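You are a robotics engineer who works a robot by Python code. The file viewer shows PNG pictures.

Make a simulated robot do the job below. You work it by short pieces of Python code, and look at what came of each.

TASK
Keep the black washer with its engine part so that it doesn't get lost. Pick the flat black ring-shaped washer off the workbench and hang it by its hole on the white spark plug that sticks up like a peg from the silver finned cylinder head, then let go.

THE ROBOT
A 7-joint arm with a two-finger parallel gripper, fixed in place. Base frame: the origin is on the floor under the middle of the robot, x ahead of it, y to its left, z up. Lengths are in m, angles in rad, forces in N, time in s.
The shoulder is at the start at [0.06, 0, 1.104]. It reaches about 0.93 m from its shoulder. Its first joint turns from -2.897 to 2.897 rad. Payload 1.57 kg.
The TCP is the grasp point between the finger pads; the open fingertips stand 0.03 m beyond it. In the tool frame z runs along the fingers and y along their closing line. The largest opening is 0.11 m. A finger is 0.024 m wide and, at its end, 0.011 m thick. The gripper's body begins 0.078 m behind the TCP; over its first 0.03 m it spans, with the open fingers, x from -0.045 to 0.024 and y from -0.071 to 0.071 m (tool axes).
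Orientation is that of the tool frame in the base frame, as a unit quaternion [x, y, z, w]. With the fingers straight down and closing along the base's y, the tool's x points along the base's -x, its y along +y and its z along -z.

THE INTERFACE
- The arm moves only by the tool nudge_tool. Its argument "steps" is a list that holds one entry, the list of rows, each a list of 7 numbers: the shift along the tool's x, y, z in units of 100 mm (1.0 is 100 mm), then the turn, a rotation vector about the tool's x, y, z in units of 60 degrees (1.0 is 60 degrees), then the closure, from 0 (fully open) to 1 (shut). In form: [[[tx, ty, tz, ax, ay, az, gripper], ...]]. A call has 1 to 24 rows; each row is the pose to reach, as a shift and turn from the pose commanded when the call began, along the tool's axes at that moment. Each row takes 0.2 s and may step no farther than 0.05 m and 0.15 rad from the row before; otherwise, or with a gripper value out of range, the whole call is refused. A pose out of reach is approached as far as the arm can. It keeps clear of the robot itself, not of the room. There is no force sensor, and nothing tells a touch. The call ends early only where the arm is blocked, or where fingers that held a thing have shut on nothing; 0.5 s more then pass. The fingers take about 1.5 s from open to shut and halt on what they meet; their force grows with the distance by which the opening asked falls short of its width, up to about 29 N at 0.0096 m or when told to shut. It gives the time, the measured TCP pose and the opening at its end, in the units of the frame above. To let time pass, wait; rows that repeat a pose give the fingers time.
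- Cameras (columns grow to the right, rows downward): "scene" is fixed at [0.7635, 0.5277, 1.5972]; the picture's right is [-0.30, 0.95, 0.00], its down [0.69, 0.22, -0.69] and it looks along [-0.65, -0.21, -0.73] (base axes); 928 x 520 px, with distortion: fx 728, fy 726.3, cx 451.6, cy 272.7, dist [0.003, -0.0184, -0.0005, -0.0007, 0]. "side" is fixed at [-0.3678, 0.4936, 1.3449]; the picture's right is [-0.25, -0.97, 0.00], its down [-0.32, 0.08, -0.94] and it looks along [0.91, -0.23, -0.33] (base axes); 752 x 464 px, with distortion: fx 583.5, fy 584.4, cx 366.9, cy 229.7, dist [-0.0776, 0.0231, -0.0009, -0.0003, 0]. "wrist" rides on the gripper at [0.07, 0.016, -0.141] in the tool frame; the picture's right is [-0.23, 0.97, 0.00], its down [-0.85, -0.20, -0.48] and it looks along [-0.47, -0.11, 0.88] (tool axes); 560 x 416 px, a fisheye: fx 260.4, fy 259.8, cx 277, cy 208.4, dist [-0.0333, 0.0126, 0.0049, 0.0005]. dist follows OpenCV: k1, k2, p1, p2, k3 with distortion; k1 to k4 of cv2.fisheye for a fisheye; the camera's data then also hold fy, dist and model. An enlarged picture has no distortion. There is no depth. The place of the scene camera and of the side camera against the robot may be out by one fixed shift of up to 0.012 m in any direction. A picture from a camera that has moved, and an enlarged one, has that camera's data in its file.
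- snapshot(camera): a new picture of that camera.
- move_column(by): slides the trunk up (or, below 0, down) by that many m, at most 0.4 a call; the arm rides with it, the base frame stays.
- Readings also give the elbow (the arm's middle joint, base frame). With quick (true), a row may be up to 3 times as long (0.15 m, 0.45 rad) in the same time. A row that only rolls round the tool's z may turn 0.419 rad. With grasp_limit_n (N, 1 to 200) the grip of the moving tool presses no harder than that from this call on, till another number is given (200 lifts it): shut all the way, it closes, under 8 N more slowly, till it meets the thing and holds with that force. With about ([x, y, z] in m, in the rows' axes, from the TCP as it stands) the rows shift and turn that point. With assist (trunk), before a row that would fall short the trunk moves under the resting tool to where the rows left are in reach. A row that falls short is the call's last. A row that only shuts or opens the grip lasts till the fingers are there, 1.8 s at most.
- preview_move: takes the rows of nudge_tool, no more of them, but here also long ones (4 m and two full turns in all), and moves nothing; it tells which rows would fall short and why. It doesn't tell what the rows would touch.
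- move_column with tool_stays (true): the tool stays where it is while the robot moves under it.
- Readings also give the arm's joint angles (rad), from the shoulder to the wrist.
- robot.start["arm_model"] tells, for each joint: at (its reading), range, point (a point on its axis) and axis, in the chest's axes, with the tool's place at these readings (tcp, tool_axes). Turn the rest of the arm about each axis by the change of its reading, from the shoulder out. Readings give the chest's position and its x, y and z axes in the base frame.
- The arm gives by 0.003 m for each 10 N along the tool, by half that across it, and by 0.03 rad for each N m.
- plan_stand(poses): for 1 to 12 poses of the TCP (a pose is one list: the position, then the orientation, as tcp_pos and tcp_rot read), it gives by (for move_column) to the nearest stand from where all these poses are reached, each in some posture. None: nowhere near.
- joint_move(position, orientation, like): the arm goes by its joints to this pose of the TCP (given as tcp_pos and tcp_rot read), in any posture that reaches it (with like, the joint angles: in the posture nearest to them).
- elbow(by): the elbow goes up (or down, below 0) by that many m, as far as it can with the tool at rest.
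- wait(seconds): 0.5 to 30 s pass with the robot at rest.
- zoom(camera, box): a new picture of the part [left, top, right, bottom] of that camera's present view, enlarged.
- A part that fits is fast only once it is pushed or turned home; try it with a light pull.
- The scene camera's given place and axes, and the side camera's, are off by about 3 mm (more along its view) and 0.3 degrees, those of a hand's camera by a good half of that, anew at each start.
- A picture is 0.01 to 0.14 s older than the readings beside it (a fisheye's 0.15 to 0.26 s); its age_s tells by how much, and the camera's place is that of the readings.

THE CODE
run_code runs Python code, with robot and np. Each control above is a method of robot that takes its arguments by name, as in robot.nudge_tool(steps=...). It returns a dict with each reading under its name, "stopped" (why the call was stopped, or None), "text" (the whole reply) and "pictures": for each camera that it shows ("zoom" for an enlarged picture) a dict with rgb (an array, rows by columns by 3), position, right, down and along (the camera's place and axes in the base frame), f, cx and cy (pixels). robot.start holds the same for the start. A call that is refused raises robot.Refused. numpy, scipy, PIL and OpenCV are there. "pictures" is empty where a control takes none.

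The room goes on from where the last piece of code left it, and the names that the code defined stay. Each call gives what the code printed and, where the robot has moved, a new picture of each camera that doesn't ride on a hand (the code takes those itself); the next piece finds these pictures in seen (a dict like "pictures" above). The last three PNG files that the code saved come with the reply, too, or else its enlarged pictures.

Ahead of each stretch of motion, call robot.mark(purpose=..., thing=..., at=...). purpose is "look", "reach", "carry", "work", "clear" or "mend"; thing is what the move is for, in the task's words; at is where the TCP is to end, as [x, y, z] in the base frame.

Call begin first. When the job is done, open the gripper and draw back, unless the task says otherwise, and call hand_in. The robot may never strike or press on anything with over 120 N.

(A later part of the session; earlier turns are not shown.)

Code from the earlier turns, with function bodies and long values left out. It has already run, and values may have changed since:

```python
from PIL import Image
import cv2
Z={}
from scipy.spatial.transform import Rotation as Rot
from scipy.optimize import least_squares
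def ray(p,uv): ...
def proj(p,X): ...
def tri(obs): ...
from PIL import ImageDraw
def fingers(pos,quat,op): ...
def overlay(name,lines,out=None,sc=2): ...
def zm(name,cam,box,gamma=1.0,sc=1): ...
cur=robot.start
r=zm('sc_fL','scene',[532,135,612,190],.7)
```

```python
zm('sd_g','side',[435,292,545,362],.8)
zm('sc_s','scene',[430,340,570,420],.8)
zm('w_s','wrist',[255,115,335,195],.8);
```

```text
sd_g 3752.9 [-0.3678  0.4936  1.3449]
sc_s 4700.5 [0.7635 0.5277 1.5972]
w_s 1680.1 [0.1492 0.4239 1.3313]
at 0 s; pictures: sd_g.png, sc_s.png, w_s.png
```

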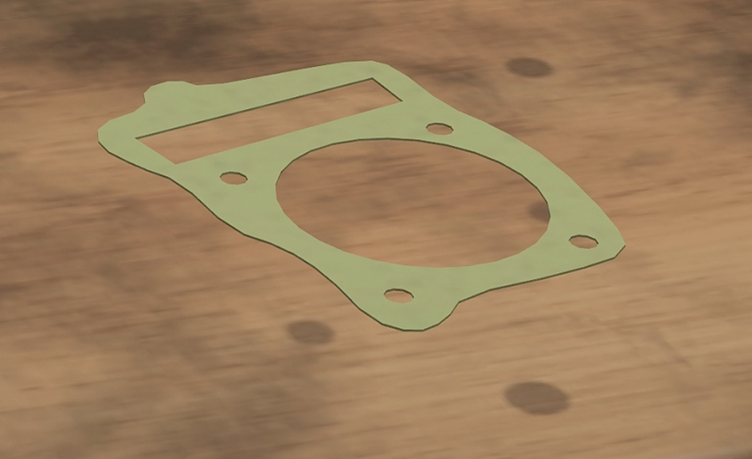

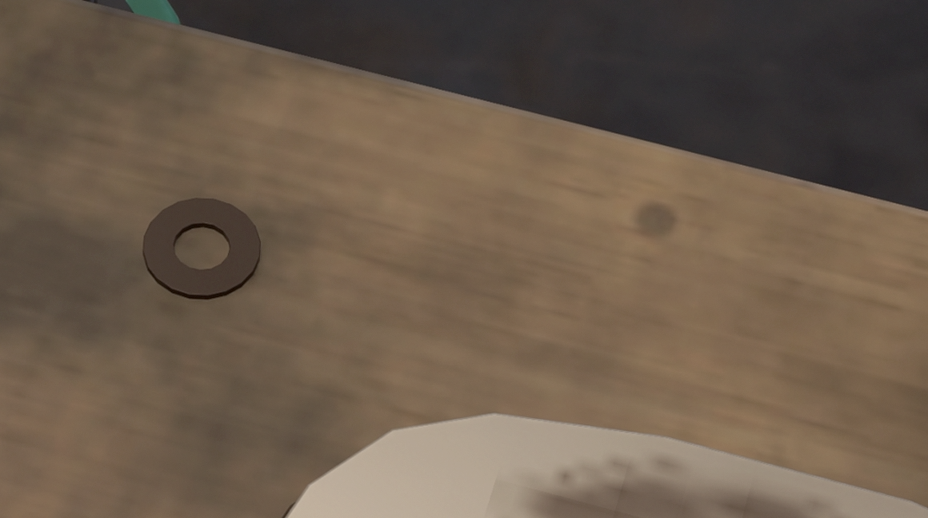

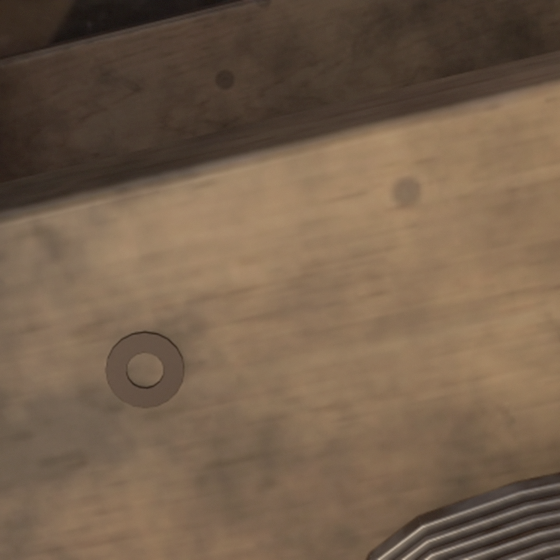

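```python
for n,p in Z.items():
    p['cam']={'sc':'scene','sd':'side'}.get(n[:2],'wrist');p['k']=0
POSE={0:(np.array(robot.start['tcp_pos']),Rot.from_quat(robot.start['tcp_rot']).as_matrix(),robot.start['opening'])}
OBS=[ # name, picture, uv, sigma px
('W','sc_w',(467.5,259.3)),('W','sd_w',(380,228)),('W','w_w',(285,286)),('W','w_s',(145,369.7)),
('P','sc_p',(488.5,127)),('P','sd_p',(357.5,65)),
('h1','sc_p',(300,68)),('h1','sd_p',(555.5,418.5)),('h1','w_h',(172.5,297)),
('h2','sc_p',(684,190)),('h2','sd_p',(250.5,446)),('h2','w_h',(440.5,255.7)),
('h3','sc_p',(160,469)),('h3','sd_p',(547,278.5)),
('g1','sc_g',(417,75.5)),('g1','sd_g',(583.5,241.5)),('g1','w_g',(196,275.5)),
('g2','sc_g',(639,90)),('g2','sd_g',(398.5,295.5)),('g2','w_g',(365,194.3)),
('g3','sc_g',(301.5,282)),('g3','sd_g',(439.5,128.5)),
('g4','sc_g',(558.5,309.5)),('g4','sd_g',(233.5,178)),
('s1','sc_g',(755,88.5)),('s1','sd_g',(310,332)),('s1','w_g',(446.5,140)),
('s2','sd_g',(537,398)),('s2','w_g',(237,33.5)),
('s3','sc_g',(91,333)),('s3','sd_g',(529,67.5)),
('s4','sc_s',(656,219)),('s4','w_s',(405.5,191.5)),
]
# finger corners: (sign x tool, sign y tool)
FOBS=[((1,1),'sd_fL',(411,393)),((1,-1),'sd_fR',(327,391)),((-1,-1),'sd_fR',(278,339)),
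((-1,-1),'sc_fR',(469,446)),((-1,1),'sc_fL',(357,420)),
((1,-1),'w_fR',(278,144)),((-1,-1),'w_fR',(372,373)),((1,1),'w_fL',(152,172))]
HOBS=[] # points that ride with the tool
def camera(p,par):
    C=np.array(p['position'],float);A=np.array([p['right'],p['down'],p['along']],float).T
    if p['cam']=='wrist':
        T,R,_=POSE[p['k']];T2,R2=tool(p['k'],par)
        c=R.T@(C-T)+par['wrist'][:3];a=Rot.from_rotvec(par['wrist'][3:]).as_matrix()@R.T@A
        return T2+R2@c,R2@a
    q=par[p['cam']];return C+q[:3],Rot.from_rotvec(q[3:]).as_matrix()@A
def tool(k,par):
    T,R,_=POSE[k];q=par.get('pose%d'%k,np.zeros(6));return T+q[:3],Rot.from_rotvec(q[3:]).as_matrix()@R
def pr(p,X,par):
    C,A=camera(p,par);d=(np.atleast_2d(X)-C)@A
    return np.c_[p['cx']+p['f']*d[:,0]/d[:,2],p['cy']+p['f']*d[:,1]/d[:,2]]
def BA(verbose=True,extra=None):
    init={'scene':np.zeros(6),'side':np.zeros(6),'wrist':np.zeros(6),'fing':np.array([.012,.0005,.03]),'zb':np.array([.9])}
    for k in POSE:init['pose%d'%k]=np.zeros(6)
    for n in dict.fromkeys(o[0] for o in OBS): init[n]=tri([(o[1],o[2]) for o in OBS if o[0]==n])[0]
    for n in dict.fromkeys(o[0] for o in HOBS): init[n]=np.array([0,0,.03])
    keys=list(init);idx=np.cumsum([0]+[len(init[k]) for k in keys])
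    un=lambda x:{k:x[idx[i]:idx[i+1]] for i,k in enumerate(keys)}
    def f(x,show=False):
        par=un(x);r=[]
        for n,pn,uv in OBS:
            e=pr(Z[pn],par[n],par)[0]-uv;r+=list(e/(1.2 if n[0]=='s' else .7))
            if show and np.abs(e).max()>1:print(n,pn,e)
        for (sx,sy),pn,uv in FOBS:
            k=Z[pn]['k'];T,R=tool(k,par);w,g,z=par['fing']
            e=pr(Z[pn],T+R@[sx*w,sy*(POSE[k][2]/2+g),z],par)[0]-uv;r+=list(e/1.5)
            if show and np.abs(e).max()>1:print(sx,sy,pn,e)
        for n,pn,uv in HOBS:
            T,R=tool(Z[pn]['k'],par);e=pr(Z[pn],T+R@par[n],par)[0]-uv;r+=list(e/1.)
            if show and np.abs(e).max()>1:print(n,pn,e)
        for c in('scene','side'):r+=list(par[c]/[.008,.008,.008,.005,.005,.005])
        r+=list(par['wrist']/[.002,.002,.002,.003,.003,.003])
        r+=list((par['fing']-[.012,.0005,.03])/[.001,.0005,.0004])
        for k in POSE:r+=list(par['pose%d'%k]/[.0003,.0003,.0003,.001,.001,.001])
        for n in keys:
            if n[0]=='s' and n[1].isdigit():r.append((par[n][2]-par['zb'][0])/.0001)
            if n[0]=='g' and n[1].isdigit():r.append((par[n][2]-par['zb'][0]-.0005)/.0003)
        if extra:r+=list(extra(par))
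        return np.array(r)
    s=least_squares(f,np.concatenate([init[k] for k in keys]),x_scale=.001)
    sd=un(np.sqrt(np.diag(np.linalg.inv(s.jac.T@s.jac))));par=un(s.x)
    if verbose:
        f(s.x,True);print('cost',s.cost,len(s.fun)-len(s.x))
        for k in keys:
            if not(k[0] in 'sg' and k[1].isdigit()):print(k,par[k]*1000,np.round(sd[k]*1000,2))
    return par
np.set_printoptions(precision=2)
par=BA()
```

```text
1 -1 sd_fR [-0.31  1.4 ]
-1 -1 sd_fR [ 0.6  -1.96]
cost 6.03364053508754 50
scene [-0.28  0.24 -4.34 -3.92 -1.63  1.37] [3.22 1.29 2.76 1.2  2.65 1.62]
side [-2.29  4.27 -2.48  1.12  0.61 -0.45] [3.24 1.14 1.57 1.03 1.95 1.57]
wrist [-2.24  0.09  1.53 -0.66 -2.31  0.24] [0.51 0.27 0.97 1.15 1.93 1.19]
fing [11.78  1.02 29.92] [0.11 0.3  0.39]
zb [898.5] [1.65]
pose0 [ 0.   -0.01  0.01 -0.12 -0.09 -0.  ] [0.3  0.3  0.3  0.87 0.96 0.96]
W [298.29 387.14 899.81] [0.73 0.46 1.61]
P [ 430.16  499.48 1028.86] [1.23 0.68 1.03]
h1 [393.47 469.   968.75] [1.07 0.56 1.27]
h2 [396.13 524.48 968.73] [1.09 0.78 1.28]
h3 [457.64 466.24 968.51] [1.39 0.6  1.32]
at 0 s; pictures: none, as the robot has not moved
```

```python
np.set_printoptions(precision=4)
Rd=Rot.from_quat([0,1,0,0]).as_matrix()
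cmd=np.array(robot.start['tcp_pos']); grip=0.0
def clos(op): return float(1-op/0.11)
def rows_for(pts,gs):
    return [[*(Rd.T@(np.array(p)-cmd)*10).tolist(),0,0,0,float(g)] for p,g in zip(pts,gs)]
def ease(n):
    t=np.arange(1,n+1)/n;return t*t*(3-2*t)
def run(pts,gs,**kw):
    global cmd,grip,cur
    r=robot.nudge_tool(steps=[rows_for(pts,gs)],**kw);cmd=np.array(pts[-1],float);grip=gs[-1];cur=r
    print(r['text']);print('cmd',cmd,'err mm',(np.array(r['tcp_pos'])-cmd)*1000,'stopped',r['stopped']);return r
pre=np.array([.2983,.3871,.8985+.03+.02])
print(robot.preview_move(steps=[rows_for([pre,pre-[0,0,.021],[.31,.40,1.07],[.4302,.4995,1.07],[.4302,.4995,1.048],[.4302,.4995,1.15]],[.67]*6)])['text'])
```

```text
every row is in reach
at 0 s; pictures: scene, side
```

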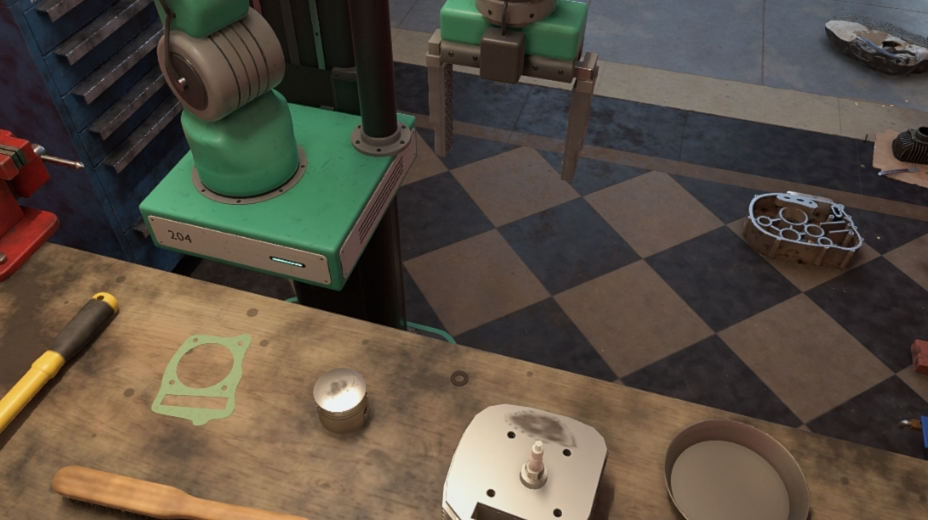

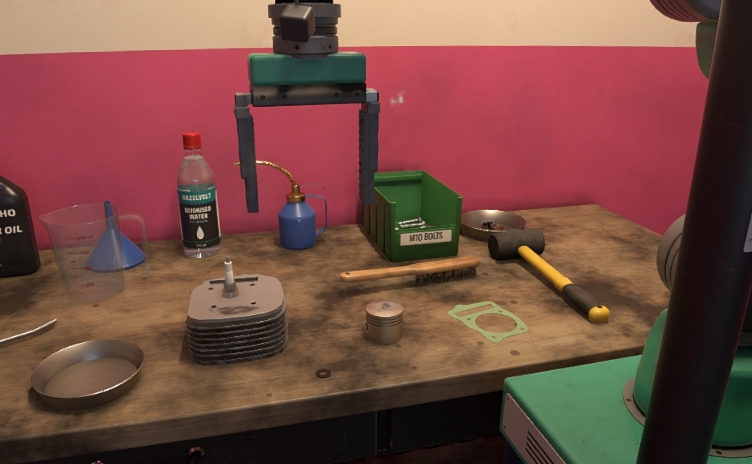

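```python
pre=np.array([.2983,.3871,.8985+.03+.014])
robot.mark(purpose='reach',thing='black washer',at=[.2983,.3871,.9285])
n=13;s=ease(n);a=cmd.copy()
pts=[np.r_[a[:2]+(pre[:2]-a[:2])*(1-(1-u)**1.6),a[2]+(pre[2]-a[2])*u] for u in s]
gs=[clos(.034)*min(1,(i+1)/8) for i in range(n)]
run(pts,gs)
def newpose():
    k=max(POSE)+1;POSE[k]=(np.array(cur['tcp_pos']),Rot.from_quat(cur['tcp_rot']).as_matrix(),cur['opening']);return k
K=newpose()
def rawuv(cam,X):
    p=dict(robot.start['pictures'][cam]);p['cam']=cam;p['k']=0
    if cam=='wrist':
        C,A=camera(p,par);T0,R0=tool(0,par);T,R=tool(K,par)
        d=((R0@(R.T@(np.array(X)-T))+T0)-C)@A
        Km=np.array([[p['f'],0,p['cx']],[0,p['fy'],p['cy']],[0,0,1]])
        return cv2.fisheye.projectPoints(d.reshape(1,1,3),np.zeros(3),np.zeros(3),Km,np.array(p['dist']))[0].ravel()
    C,A=camera(p,par);d=(np.array(X)-C)@A
    Km=np.array([[p['f'],0,p['cx']],[0,p['fy'],p['cy']],[0,0,1]])
    return cv2.projectPoints(d.reshape(1,1,3),np.zeros(3),np.zeros(3),Km,np.array(p['dist']))[0].ravel()
def look(name,cam,X,hw,gamma=.7,sc=1):
    u,v=rawuv(cam,X);hh={'wrist':hw,'scene':hw*.56,'side':hw*.61}[cam]
    zm(name,cam,[int(u-hw),int(v-hh),int(u+hw),int(v+hh)],gamma,sc);Z[name]['k']=K
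c=par['W']+[0,0,.008]
look('sc_1','scene',c,50);look('sd_1','side',c,40);look('w_1','wrist',c,42)
```

```text
clock: 3.0
tcp_pos: [0.2959, 0.388, 0.9426]
tcp_rot: [0.0, 1.0, 0.0, 0.001]
opening: 0.0344
joint angles: [-1.025, -0.024, 0.712, 1.468, 0.003, 0.984, 1.023]
elbow: [0.1252, 0.1064, 1.3581]
joints allow a turn about the tool's z of: [1.92, -4.014]
trunk travel left (down, up): [-0.511, 0.079]
chest position: [-0.0005, 0.0002, 1.1053]
chest axes: [[1.0, 0.0, 0.0], [0.0, 1.0, -0.0002], [0.0, 0.0002, 1.0]]
cmd [0.2983 0.3871 0.9425] err mm [-2.4  0.9  0.1] stopped None
sc_1 6723.0 [0.7635 0.5277 1.5972]
sd_1 5368.7 [-0.3678  0.4936  1.3449]
w_1 1672.5 [0.2257 0.4024 1.0823]
at 3 s; pictures: scene, side, sc_1.png, sd_1.png, w_1.png
```

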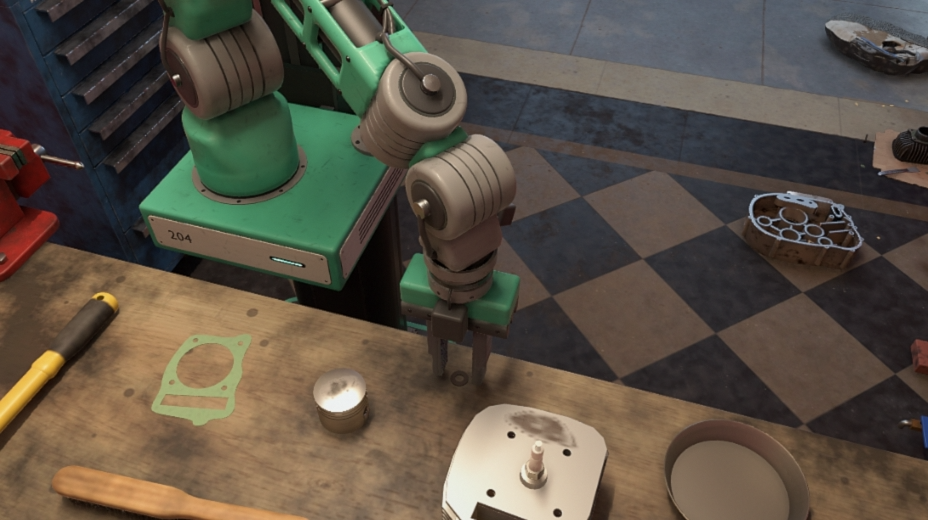

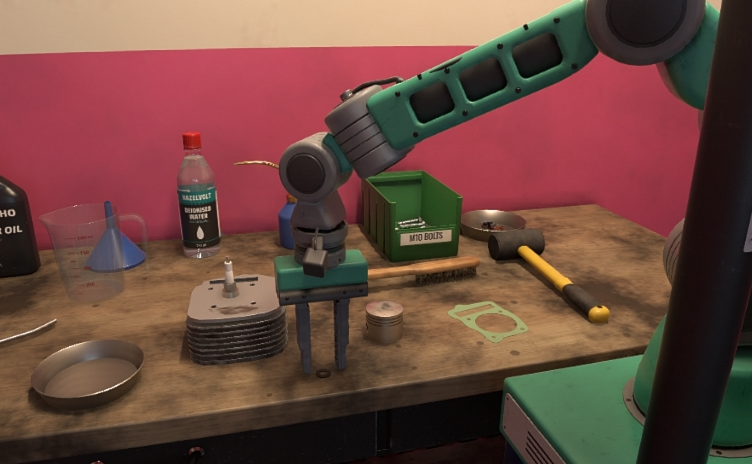

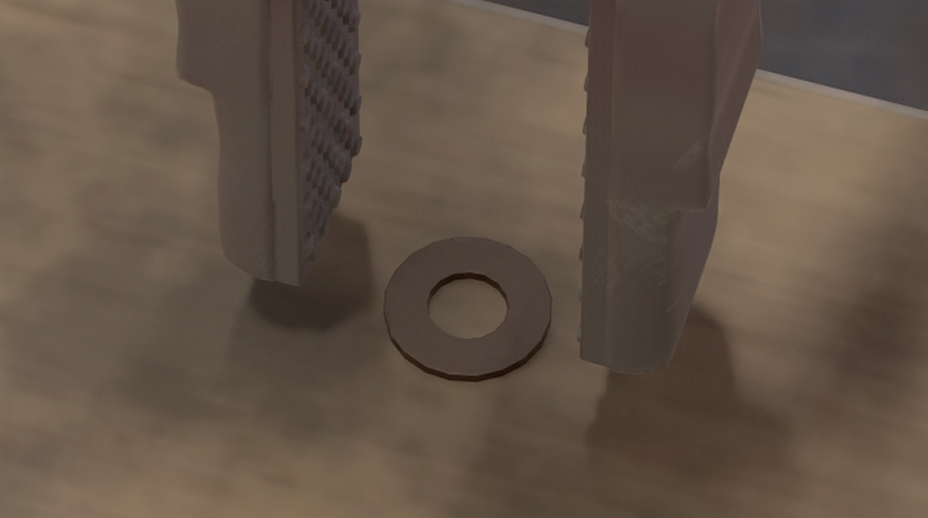

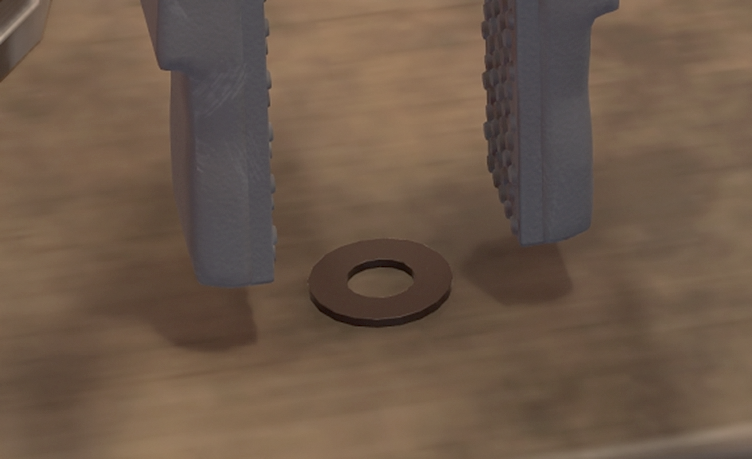

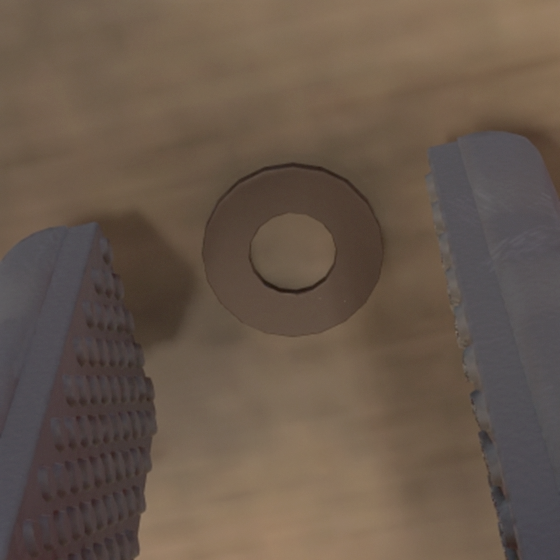

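```python
AM=robot.start['arm_model']
def fk(r):
    q=np.array(r['joint angles']);T=np.array(AM['tcp']);R=np.array(AM['tool_axes']).T
    for i in reversed(range(7)):
        ax=np.array(AM['axis'][i]);M=Rot.from_rotvec(ax/np.linalg.norm(ax)*(q[i]-AM['at'][i])).as_matrix();p=np.array(AM['point'][i])
        T=p+M@(T-p);R=M@R
    Ac=np.array(r['chest axes']).T
    return np.array(r['chest position'])+Ac@T,Rot.from_matrix(Ac@R@Rd.T).as_rotvec()
print(fk(robot.start),fk(cur),cur['tcp_rot'],cur['joint angles'])
print({k:v for k,v in Z['w_1'].items() if k!='rgb'});print({k:v for k,v in Z['w_w'].items() if k!='rgb'})
OBS+=[('W','sc_1',(468,306)),('W','sd_1',(380.5,279)),('W','w_1',(293,252.3))]
FOBS+=[((-1,-1),'sc_1',(300,286)),((-1,1),'sc_1',(580,358)),((1,1),'sd_1',(274,282)),((1,-1),'sd_1',(520,244)),((1,-1),'w_1',(98,222)),((1,1),'w_1',(428,149))]
par=BA()
for n in['sc_1','sd_1','w_1']:
    Image.open(n+'.png').resize((Z[n]['rgb'].shape[1]*2,Z[n]['rgb'].shape[0]*2),Image.LANCZOS).save(n+'_b.png')
```

```text
(array([0.2187, 0.4084, 1.1914]), array([ 0.0004, -0.0006, -0.0001])) (array([0.2956, 0.3875, 0.9424]), array([ 0.0005, -0.0022, -0.0006])) [0.0, 1.0, 0.0, 0.001] [-1.025, -0.024, 0.712, 1.468, 0.003, 0.984, 1.023]
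{'position': array([0.2257, 0.4024, 1.0823]), 'right': array([0.2283, 0.9735, 0.0008]), 'down': array([ 0.854 , -0.2007,  0.48  ]), 'along': array([ 0.4675, -0.109 , -0.8772]), 'f': 1672.5, 'cx': 286.6, 'cy': 464.3, 'age_s': 0.195, 'cam': 'wrist', 'tcp': array([0.2959, 0.388 , 0.9426]), 'quat': array([0.   , 1.   , 0.   , 0.001]), 'k': 1}
{'position': array([0.1492, 0.4239, 1.3313]), 'right': array([ 0.2274,  0.9738, -0.001 ]), 'down': array([ 0.8549, -0.1991,  0.479 ]), 'along': array([ 0.4663, -0.1098, -0.8779]), 'f': 2016.7, 'cx': 295.6, 'cy': 617.9, 'age_s': 0.175, 'cam': 'wrist', 'k': 0}
W w_w [-1.2342 -0.2023]
W w_1 [ 1.6573 -0.1159]
1 1 sd_fL [ 1.2083 -0.4051]
1 -1 sd_fR [-0.6536  1.5272]
-1 -1 sd_fR [ 0.6436 -1.3149]
-1 -1 sc_fR [-0.2354  1.4886]
-1 1 sc_fL [-1.064  -0.6128]
1 -1 w_fR [-4.2649  4.2751]
-1 -1 w_fR [-3.8238  0.9451]
1 1 w_fL [-6.4177  4.4491]
-1 -1 sc_1 [2.9853 0.5926]
-1 1 sc_1 [2.1002 0.9788]
1 1 sd_1 [-2.5506 -1.8098]
1 -1 sd_1 [-2.3383  1.0037]
1 -1 w_1 [ 5.0299 -4.6207]
1 1 w_1 [ 6.5087 -6.7138]
cost 78.43733697610669 68
scene [-3.7936 -0.2104 -8.5203 -4.1338  0.2959  1.1518] [1.63 1.05 1.24 0.96 2.1  1.5 ]
side [ 1.95    4.25   -3.5202  1.0739  0.9789 -0.7349] [1.06 0.95 1.05 0.86 1.44 1.44]
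wrist [-2.6947  0.9364  2.8399  1.3858 -2.0626  1.5083] [0.3  0.21 0.51 1.04 1.51 1.12]
fing [11.5822  0.5447 29.8572] [0.09 0.08 0.39]
zb [900.7113] [0.58]
pose0 [-0.1494  0.3859  0.0064  0.5114  0.1711  0.214 ] [0.27 0.24 0.28 0.84 0.94 0.95]
pose1 [ 0.152  -0.3915  0.0105  0.0602 -0.1712  0.1011] [0.27 0.25 0.28 0.99 0.99 0.99]
W [297.1233 387.6828 901.9969] [0.29 0.25 0.52]
P [ 428.2647  499.2096 1029.8897] [0.47 0.36 0.54]
h1 [391.7042 468.9719 970.2796] [0.36 0.31 0.52]
h2 [394.3572 524.0086 970.2524] [0.4  0.35 0.54]
h3 [455.4175 466.223  970.02  ] [0.46 0.38 0.57]
at 3 s; pictures: sc_1_b.png, sd_1_b.png, w_1_b.png
```

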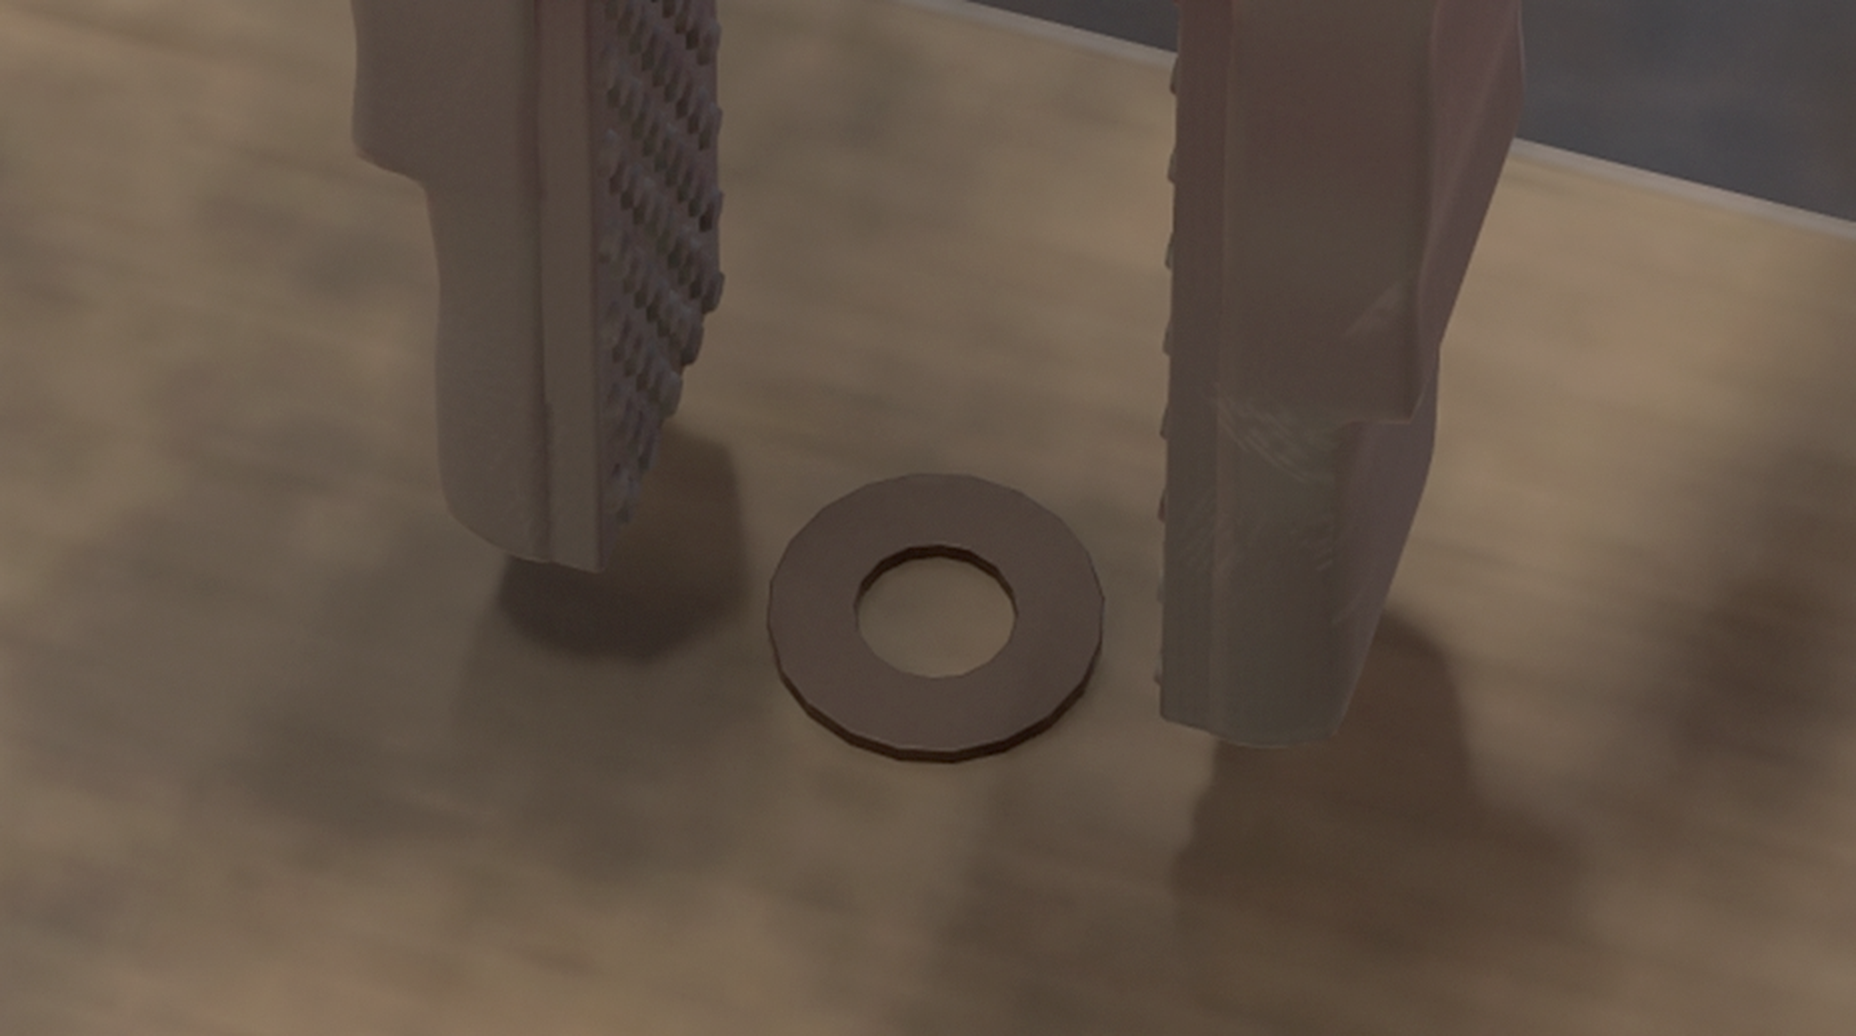

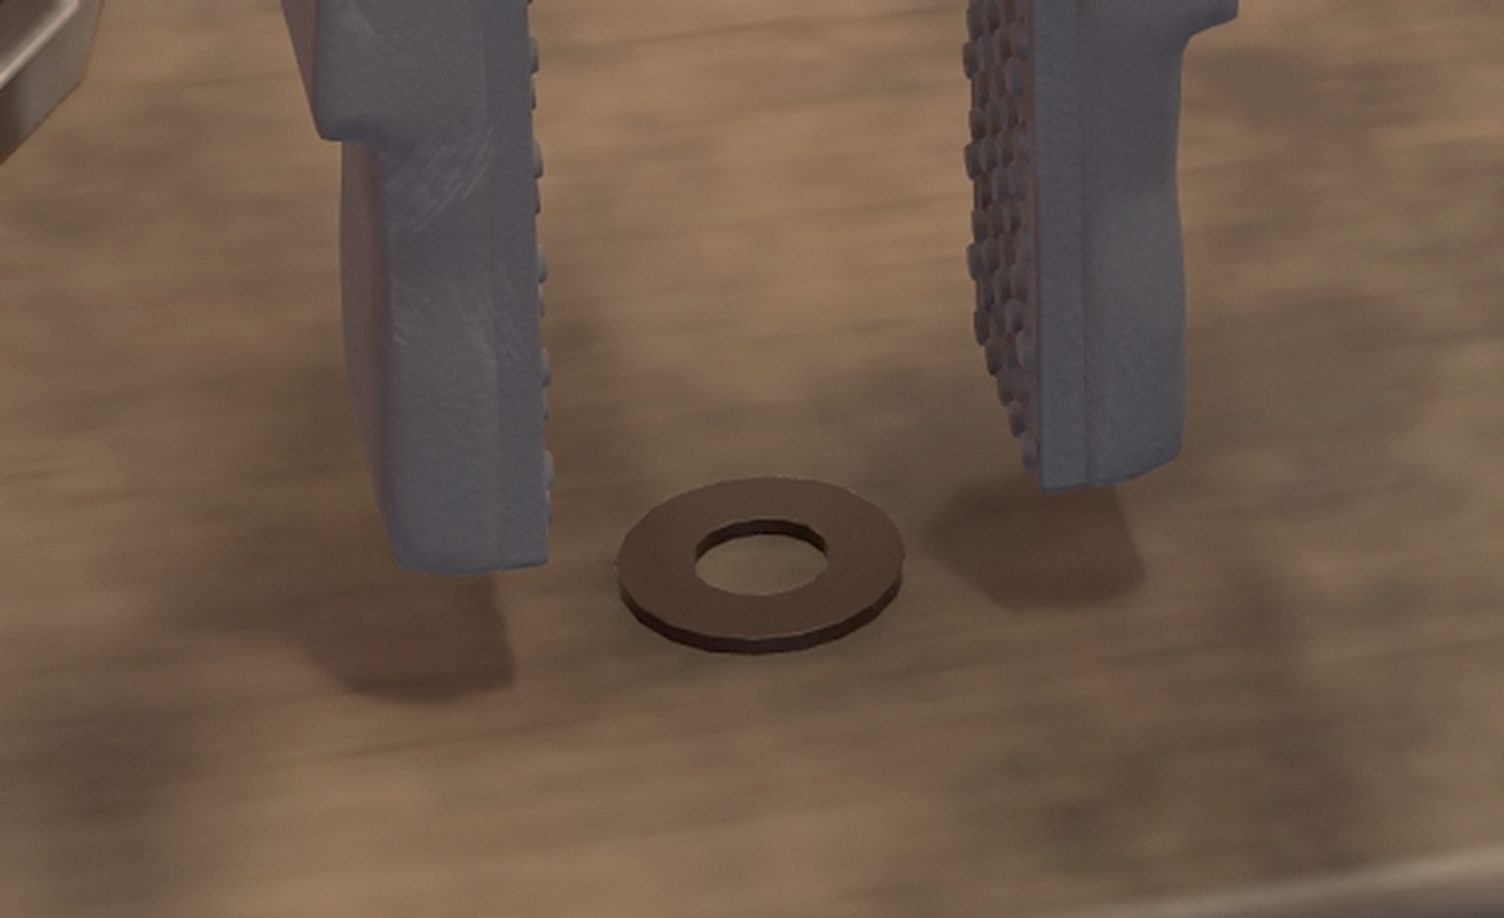

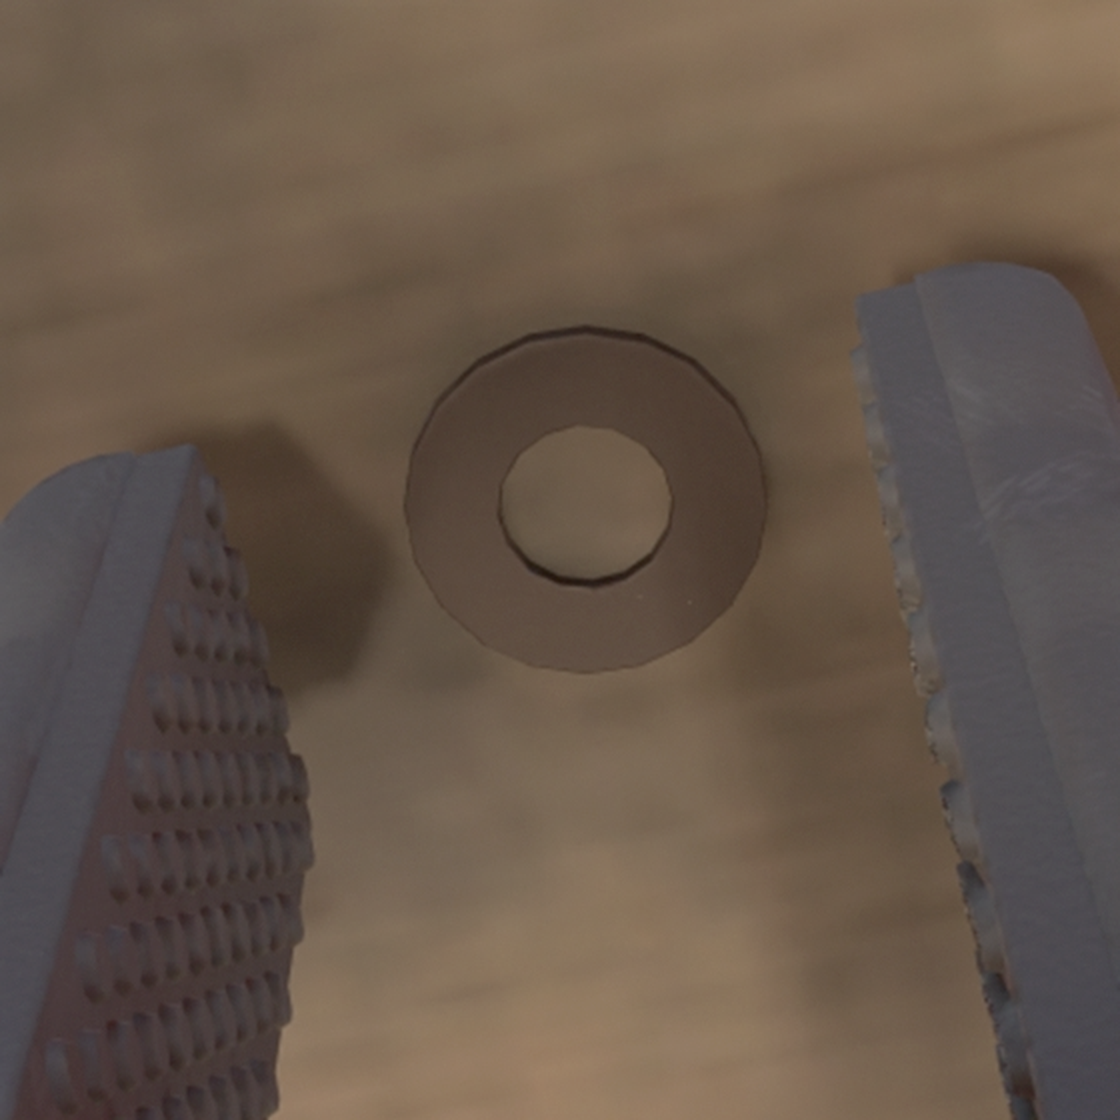

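```python
p=Z['w_w'];A0=Rd.T@np.array([p['right'],p['down'],p['along']]).T
p=Z['w_1'];A0=Rot.from_matrix((A0+POSE[1][1].T@np.array([p['right'],p['down'],p['along']]).T)/2).as_matrix()
c0=np.array([.07,.016,-.141])
def camera(p,par):
    if p['cam']=='wrist':
        T2,R2=tool(p['k'],par)
        return T2+R2@(c0+par['wrist'][:3]),R2@Rot.from_rotvec(par['wrist'][3:]).as_matrix()@A0
    C=np.array(p['position'],float);A=np.array([p['right'],p['down'],p['along']],float).T
    q=par[p['cam']];return C+q[:3],Rot.from_rotvec(q[3:]).as_matrix()@A
def tool(k,par):
    T,R,_=POSE[k];q=par.get('pose%d'%k,np.zeros(7));return T+q[:3],Rot.from_rotvec(q[3:6]).as_matrix()@R
def BA(verbose=True,extra=None):
    init={'scene':np.zeros(6),'side':np.zeros(6),'wrist':np.zeros(6),'fing':np.array([.012,.0005,.03]),'zb':np.array([.9])}
    for k in POSE:init['pose%d'%k]=np.zeros(7)
    for n in dict.fromkeys(o[0] for o in OBS): init[n]=tri([(o[1],o[2]) for o in OBS if o[0]==n])[0]
    for n in dict.fromkeys(o[0] for o in HOBS): init[n]=np.array([0,0,.03])
    keys=list(init);idx=np.cumsum([0]+[len(init[k]) for k in keys])
    un=lambda x:{k:x[idx[i]:idx[i+1]] for i,k in enumerate(keys)}
    def f(x,show=False):
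        par=un(x);r=[]
        for n,pn,uv in OBS:
            e=pr(Z[pn],par[n],par)[0]-uv;r+=list(e/(1.2 if n[0]=='s' else .7))
            if show and np.abs(e).max()>1:print(n,pn,e)
        for (sx,sy),pn,uv in FOBS:
            k=Z[pn]['k'];T,R=tool(k,par);w,g,z=par['fing']
            e=pr(Z[pn],T+R@[sx*w,sy*((POSE[k][2]+par['pose%d'%k][6])/2+g),z],par)[0]-uv;r+=list(e/1.3)
            if show and np.abs(e).max()>1:print(sx,sy,pn,e)
        for n,pn,uv in HOBS:
            T,R=tool(Z[pn]['k'],par);e=pr(Z[pn],T+R@par[n],par)[0]-uv;r+=list(e/1.)
            if show and np.abs(e).max()>1:print(n,pn,e)
        for c in('scene','side'):r+=list(par[c]/[.008,.008,.008,.005,.005,.005])
        r+=list(par['wrist']/[.002,.002,.002,.003,.003,.003])
        r+=list((par['fing']-[.012,.0005,.03])/[.001,.0005,.0001])
        for k in POSE:r+=list(par['pose%d'%k]/[.0008,.0008,.0008,.0015,.0015,.0015,.0004])
        for n in keys:
            if n[0]=='s' and n[1].isdigit():r.append((par[n][2]-par['zb'][0])/.0001)
            if n[0]=='g' and n[1].isdigit():r.append((par[n][2]-par['zb'][0]-.0005)/.0003)
        if extra:r+=list(extra(par))
        return np.array(r)
    s=least_squares(f,np.concatenate([init[k] for k in keys]),x_scale=.001)
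    sd=un(np.sqrt(np.diag(np.linalg.inv(s.jac.T@s.jac))));par=un(s.x)
    if verbose:
        f(s.x,True);print('cost',s.cost,len(s.fun)-len(s.x))
        for k in keys:
            if not(k[0] in 'sg' and k[1].isdigit()):print(k,np.round(par[k]*1000,2),np.round(sd[k]*1000,2))
    return par
par=BA()
T,R=tool(1,par);print('tool',T,Rot.from_matrix(R@Rd.T).as_rotvec());tip=T+R@[0,0,.03];print('W-tip',(par['W']-tip)*1000,'tip over bench',(tip[2]-par['zb'][0])*1000)
def circ(c,r,R=np.eye(3),n=48):
    t=np.linspace(0,2*np.pi,n+1);return np.array(c)+np.c_[r*np.cos(t),r*np.sin(t),0*t]@R.T
def ov(name,lines,box=None,sc=4,gamma=.7,dots=True):
    p=Z[name];im=Image.fromarray((255*(p['rgb']/255.)**gamma).astype(np.uint8))
    if box is None:
        uv=np.vstack([pr(p,l,par) for l in lines]);box=[int(uv[:,0].min()-30),int(uv[:,1].min()-30),int(uv[:,0].max()+30),int(uv[:,1].max()+30)]
    im=im.crop(box);im=im.resize((im.width*sc,im.height*sc),Image.LANCZOS);d=ImageDraw.Draw(im)
    for i,l in enumerate(lines):
        uv=(pr(p,l,par)-box[:2]+.5)*sc-.5;col=[(0,255,255),(255,255,0),(0,255,0),(255,0,255)][i%4]
        for u,v in uv:d.ellipse([u-1,v-1,u+1,v+1],fill=col)
    im.save(name+'_o.png');print(name,box)
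w=par['W'];L=[circ(w,.0105),circ(w,.005),circ(w-[0,0,.0013],.0105),circ(w-[0,0,.0013],.005)]
for n in['sc_1','sd_1','w_1']:ov(n,L)
```

```text
W w_1 [-0.535   1.1669]
1 -1 sd_fR [-0.3315  1.0315]
-1 -1 sd_fR [ 0.8302 -1.934 ]
-1 -1 w_fR [ 0.8329 -2.2335]
-1 -1 sc_1 [-1.1938  0.3948]
-1 1 sc_1 [-1.139   1.0336]
1 1 sd_1 [-0.2195 -2.8558]
cost 16.72194821524059 68
scene [-3.47 -0.53 -6.82 -3.4  -1.    0.52] [2.33 1.3  2.14 1.11 2.43 1.66]
side [ 0.9   4.71 -2.79  1.63  1.33 -1.22] [2.17 1.23 1.56 1.01 1.81 1.61]
wrist [-1.73 -0.08  2.4  -0.69 -1.78  0.21] [0.41 0.22 0.6  1.08 1.91 1.03]
fing [11.62  0.66 29.99] [0.08 0.18 0.1 ]
zb [900.06] [0.8]
pose0 [-0.38  0.59  0.33 -0.2   0.37 -0.13  0.11] [0.61 0.58 0.69 1.1  1.35 1.34 0.31]
pose1 [ 0.4  -0.63 -0.23 -0.66 -0.89  0.43 -0.05] [0.62 0.59 0.7  1.46 1.47 1.44 0.3 ]
W [297.19 387.92 901.48] [0.63 0.59 0.74]
P [ 428.5   499.45 1029.8 ] [0.86 0.71 0.68]
h1 [391.96 469.19 970.04] [0.75 0.65 0.68]
h2 [394.64 524.36 970.04] [0.77 0.73 0.7 ]
h3 [455.76 466.41 969.76] [0.9  0.69 0.73]
tool [0.2963 0.3874 0.9424] [-0.0007 -0.0029  0.0004]
W-tip [  0.7967   0.5702 -10.8877] tip over bench 12.306182333525095
sc_1 [353, 206, 583, 412]
sd_1 [277, 209, 482, 358]
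w_1 [170, 131, 414, 367]
at 3 s; pictures: sc_1_o.png, sd_1_o.png, w_1_o.png
```

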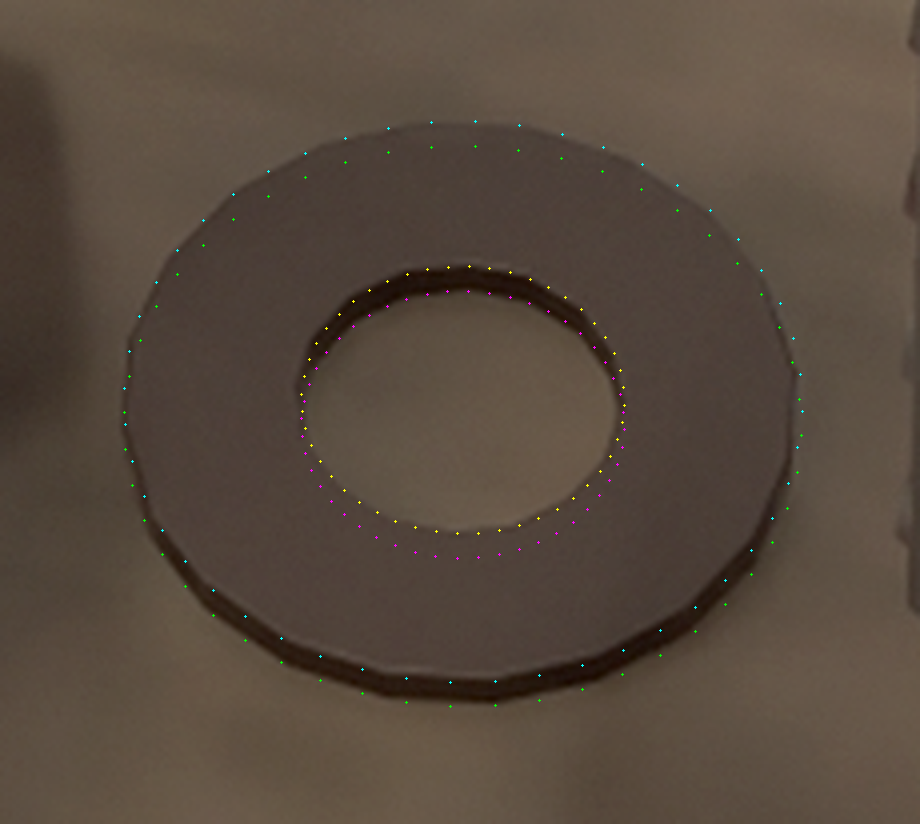

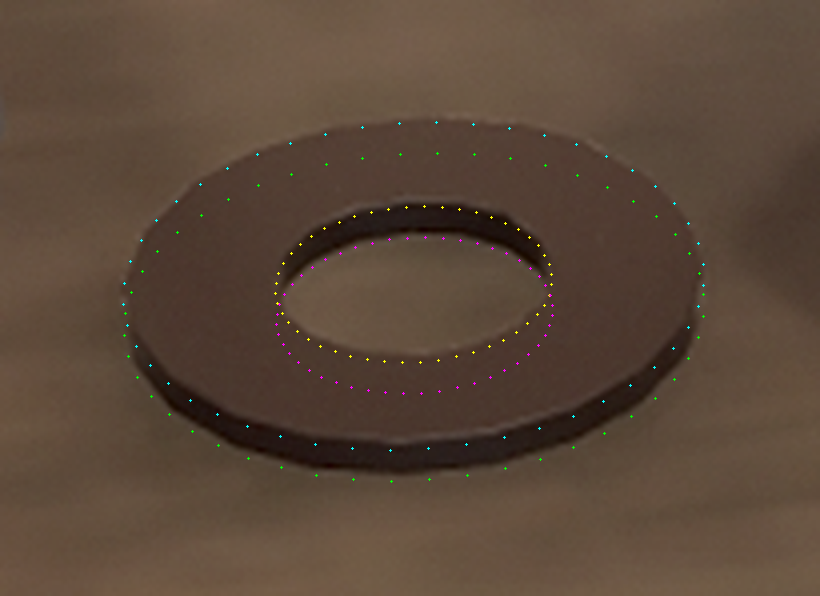

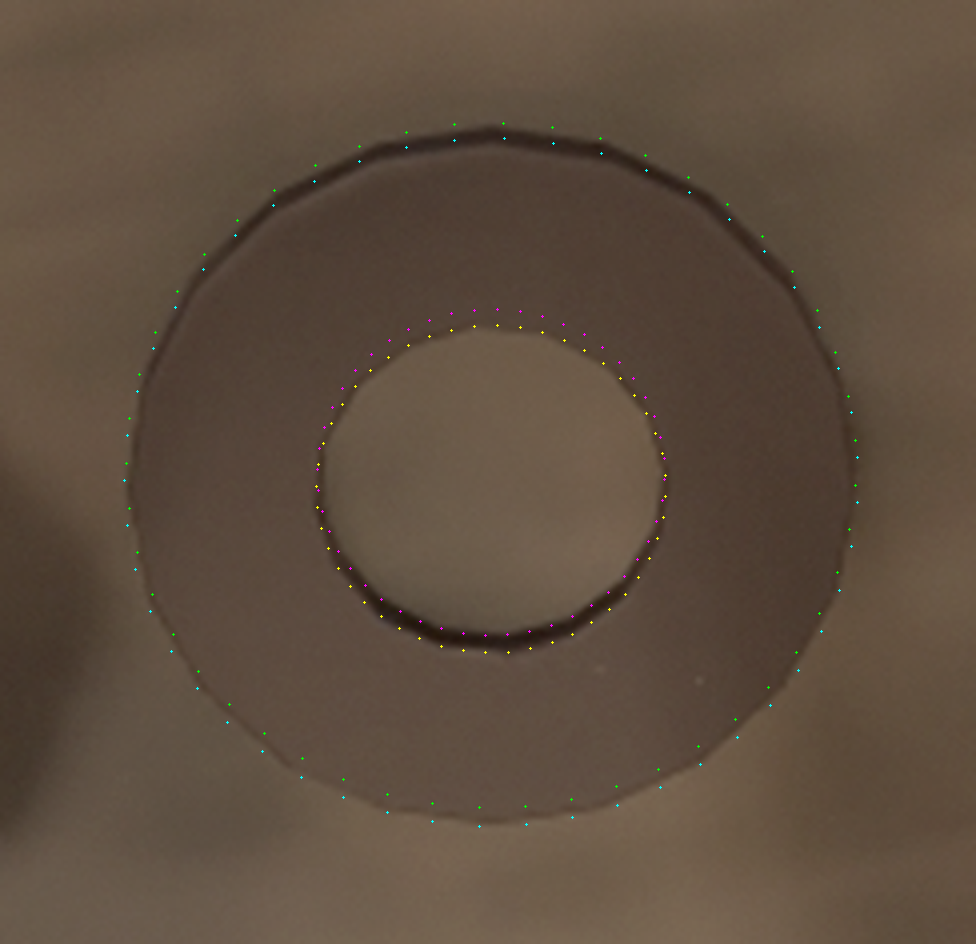

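```python
a=cmd.copy();d=np.array([.0008,.0006,-.0122])
robot.mark(purpose='reach',thing='black washer',at=[.2971,.388,.9302])
run([a+d*u for u in ease(4)],[grip]*4)
K=newpose();print(fk(cur))
c=par['W']+[0,0,.003]
look('sc_2','scene',c,42,sc=2);look('sd_2','side',c,32,sc=2);look('w_2','wrist',c,38,sc=2)
```

```text
clock: 4.2
tcp_pos: [0.2974, 0.3884, 0.9316]
tcp_rot: [0.0, 1.0, 0.0, 0.001]
opening: 0.0338
joint angles: [-1.023, -0.003, 0.721, 1.463, 0.002, 0.96, 1.021]
elbow: [0.1297, 0.1099, 1.3534]
joints allow a turn about the tool's z of: [1.92, -4.014]
trunk travel left (down, up): [-0.511, 0.079]
chest position: [-0.0006, 0.0001, 1.1053]
chest axes: [[1.0, 0.0, 0.0001], [0.0, 1.0, 0.0], [-0.0001, 0.0, 1.0]]
cmd [0.2991 0.3877 0.9303] err mm [-1.7  0.7  1.3] stopped None
(array([0.2969, 0.3883, 0.9305]), array([ 0.0001, -0.0014,  0.0003]))
sc_2 8009.4 [0.7635 0.5277 1.5972]
sd_2 6731.0 [-0.3678  0.4936  1.3449]
w_2 1857.7 [0.2269 0.4048 1.072 ]
at 4 s; pictures: scene, side, sc_2.png, sd_2.png, w_2.png
```

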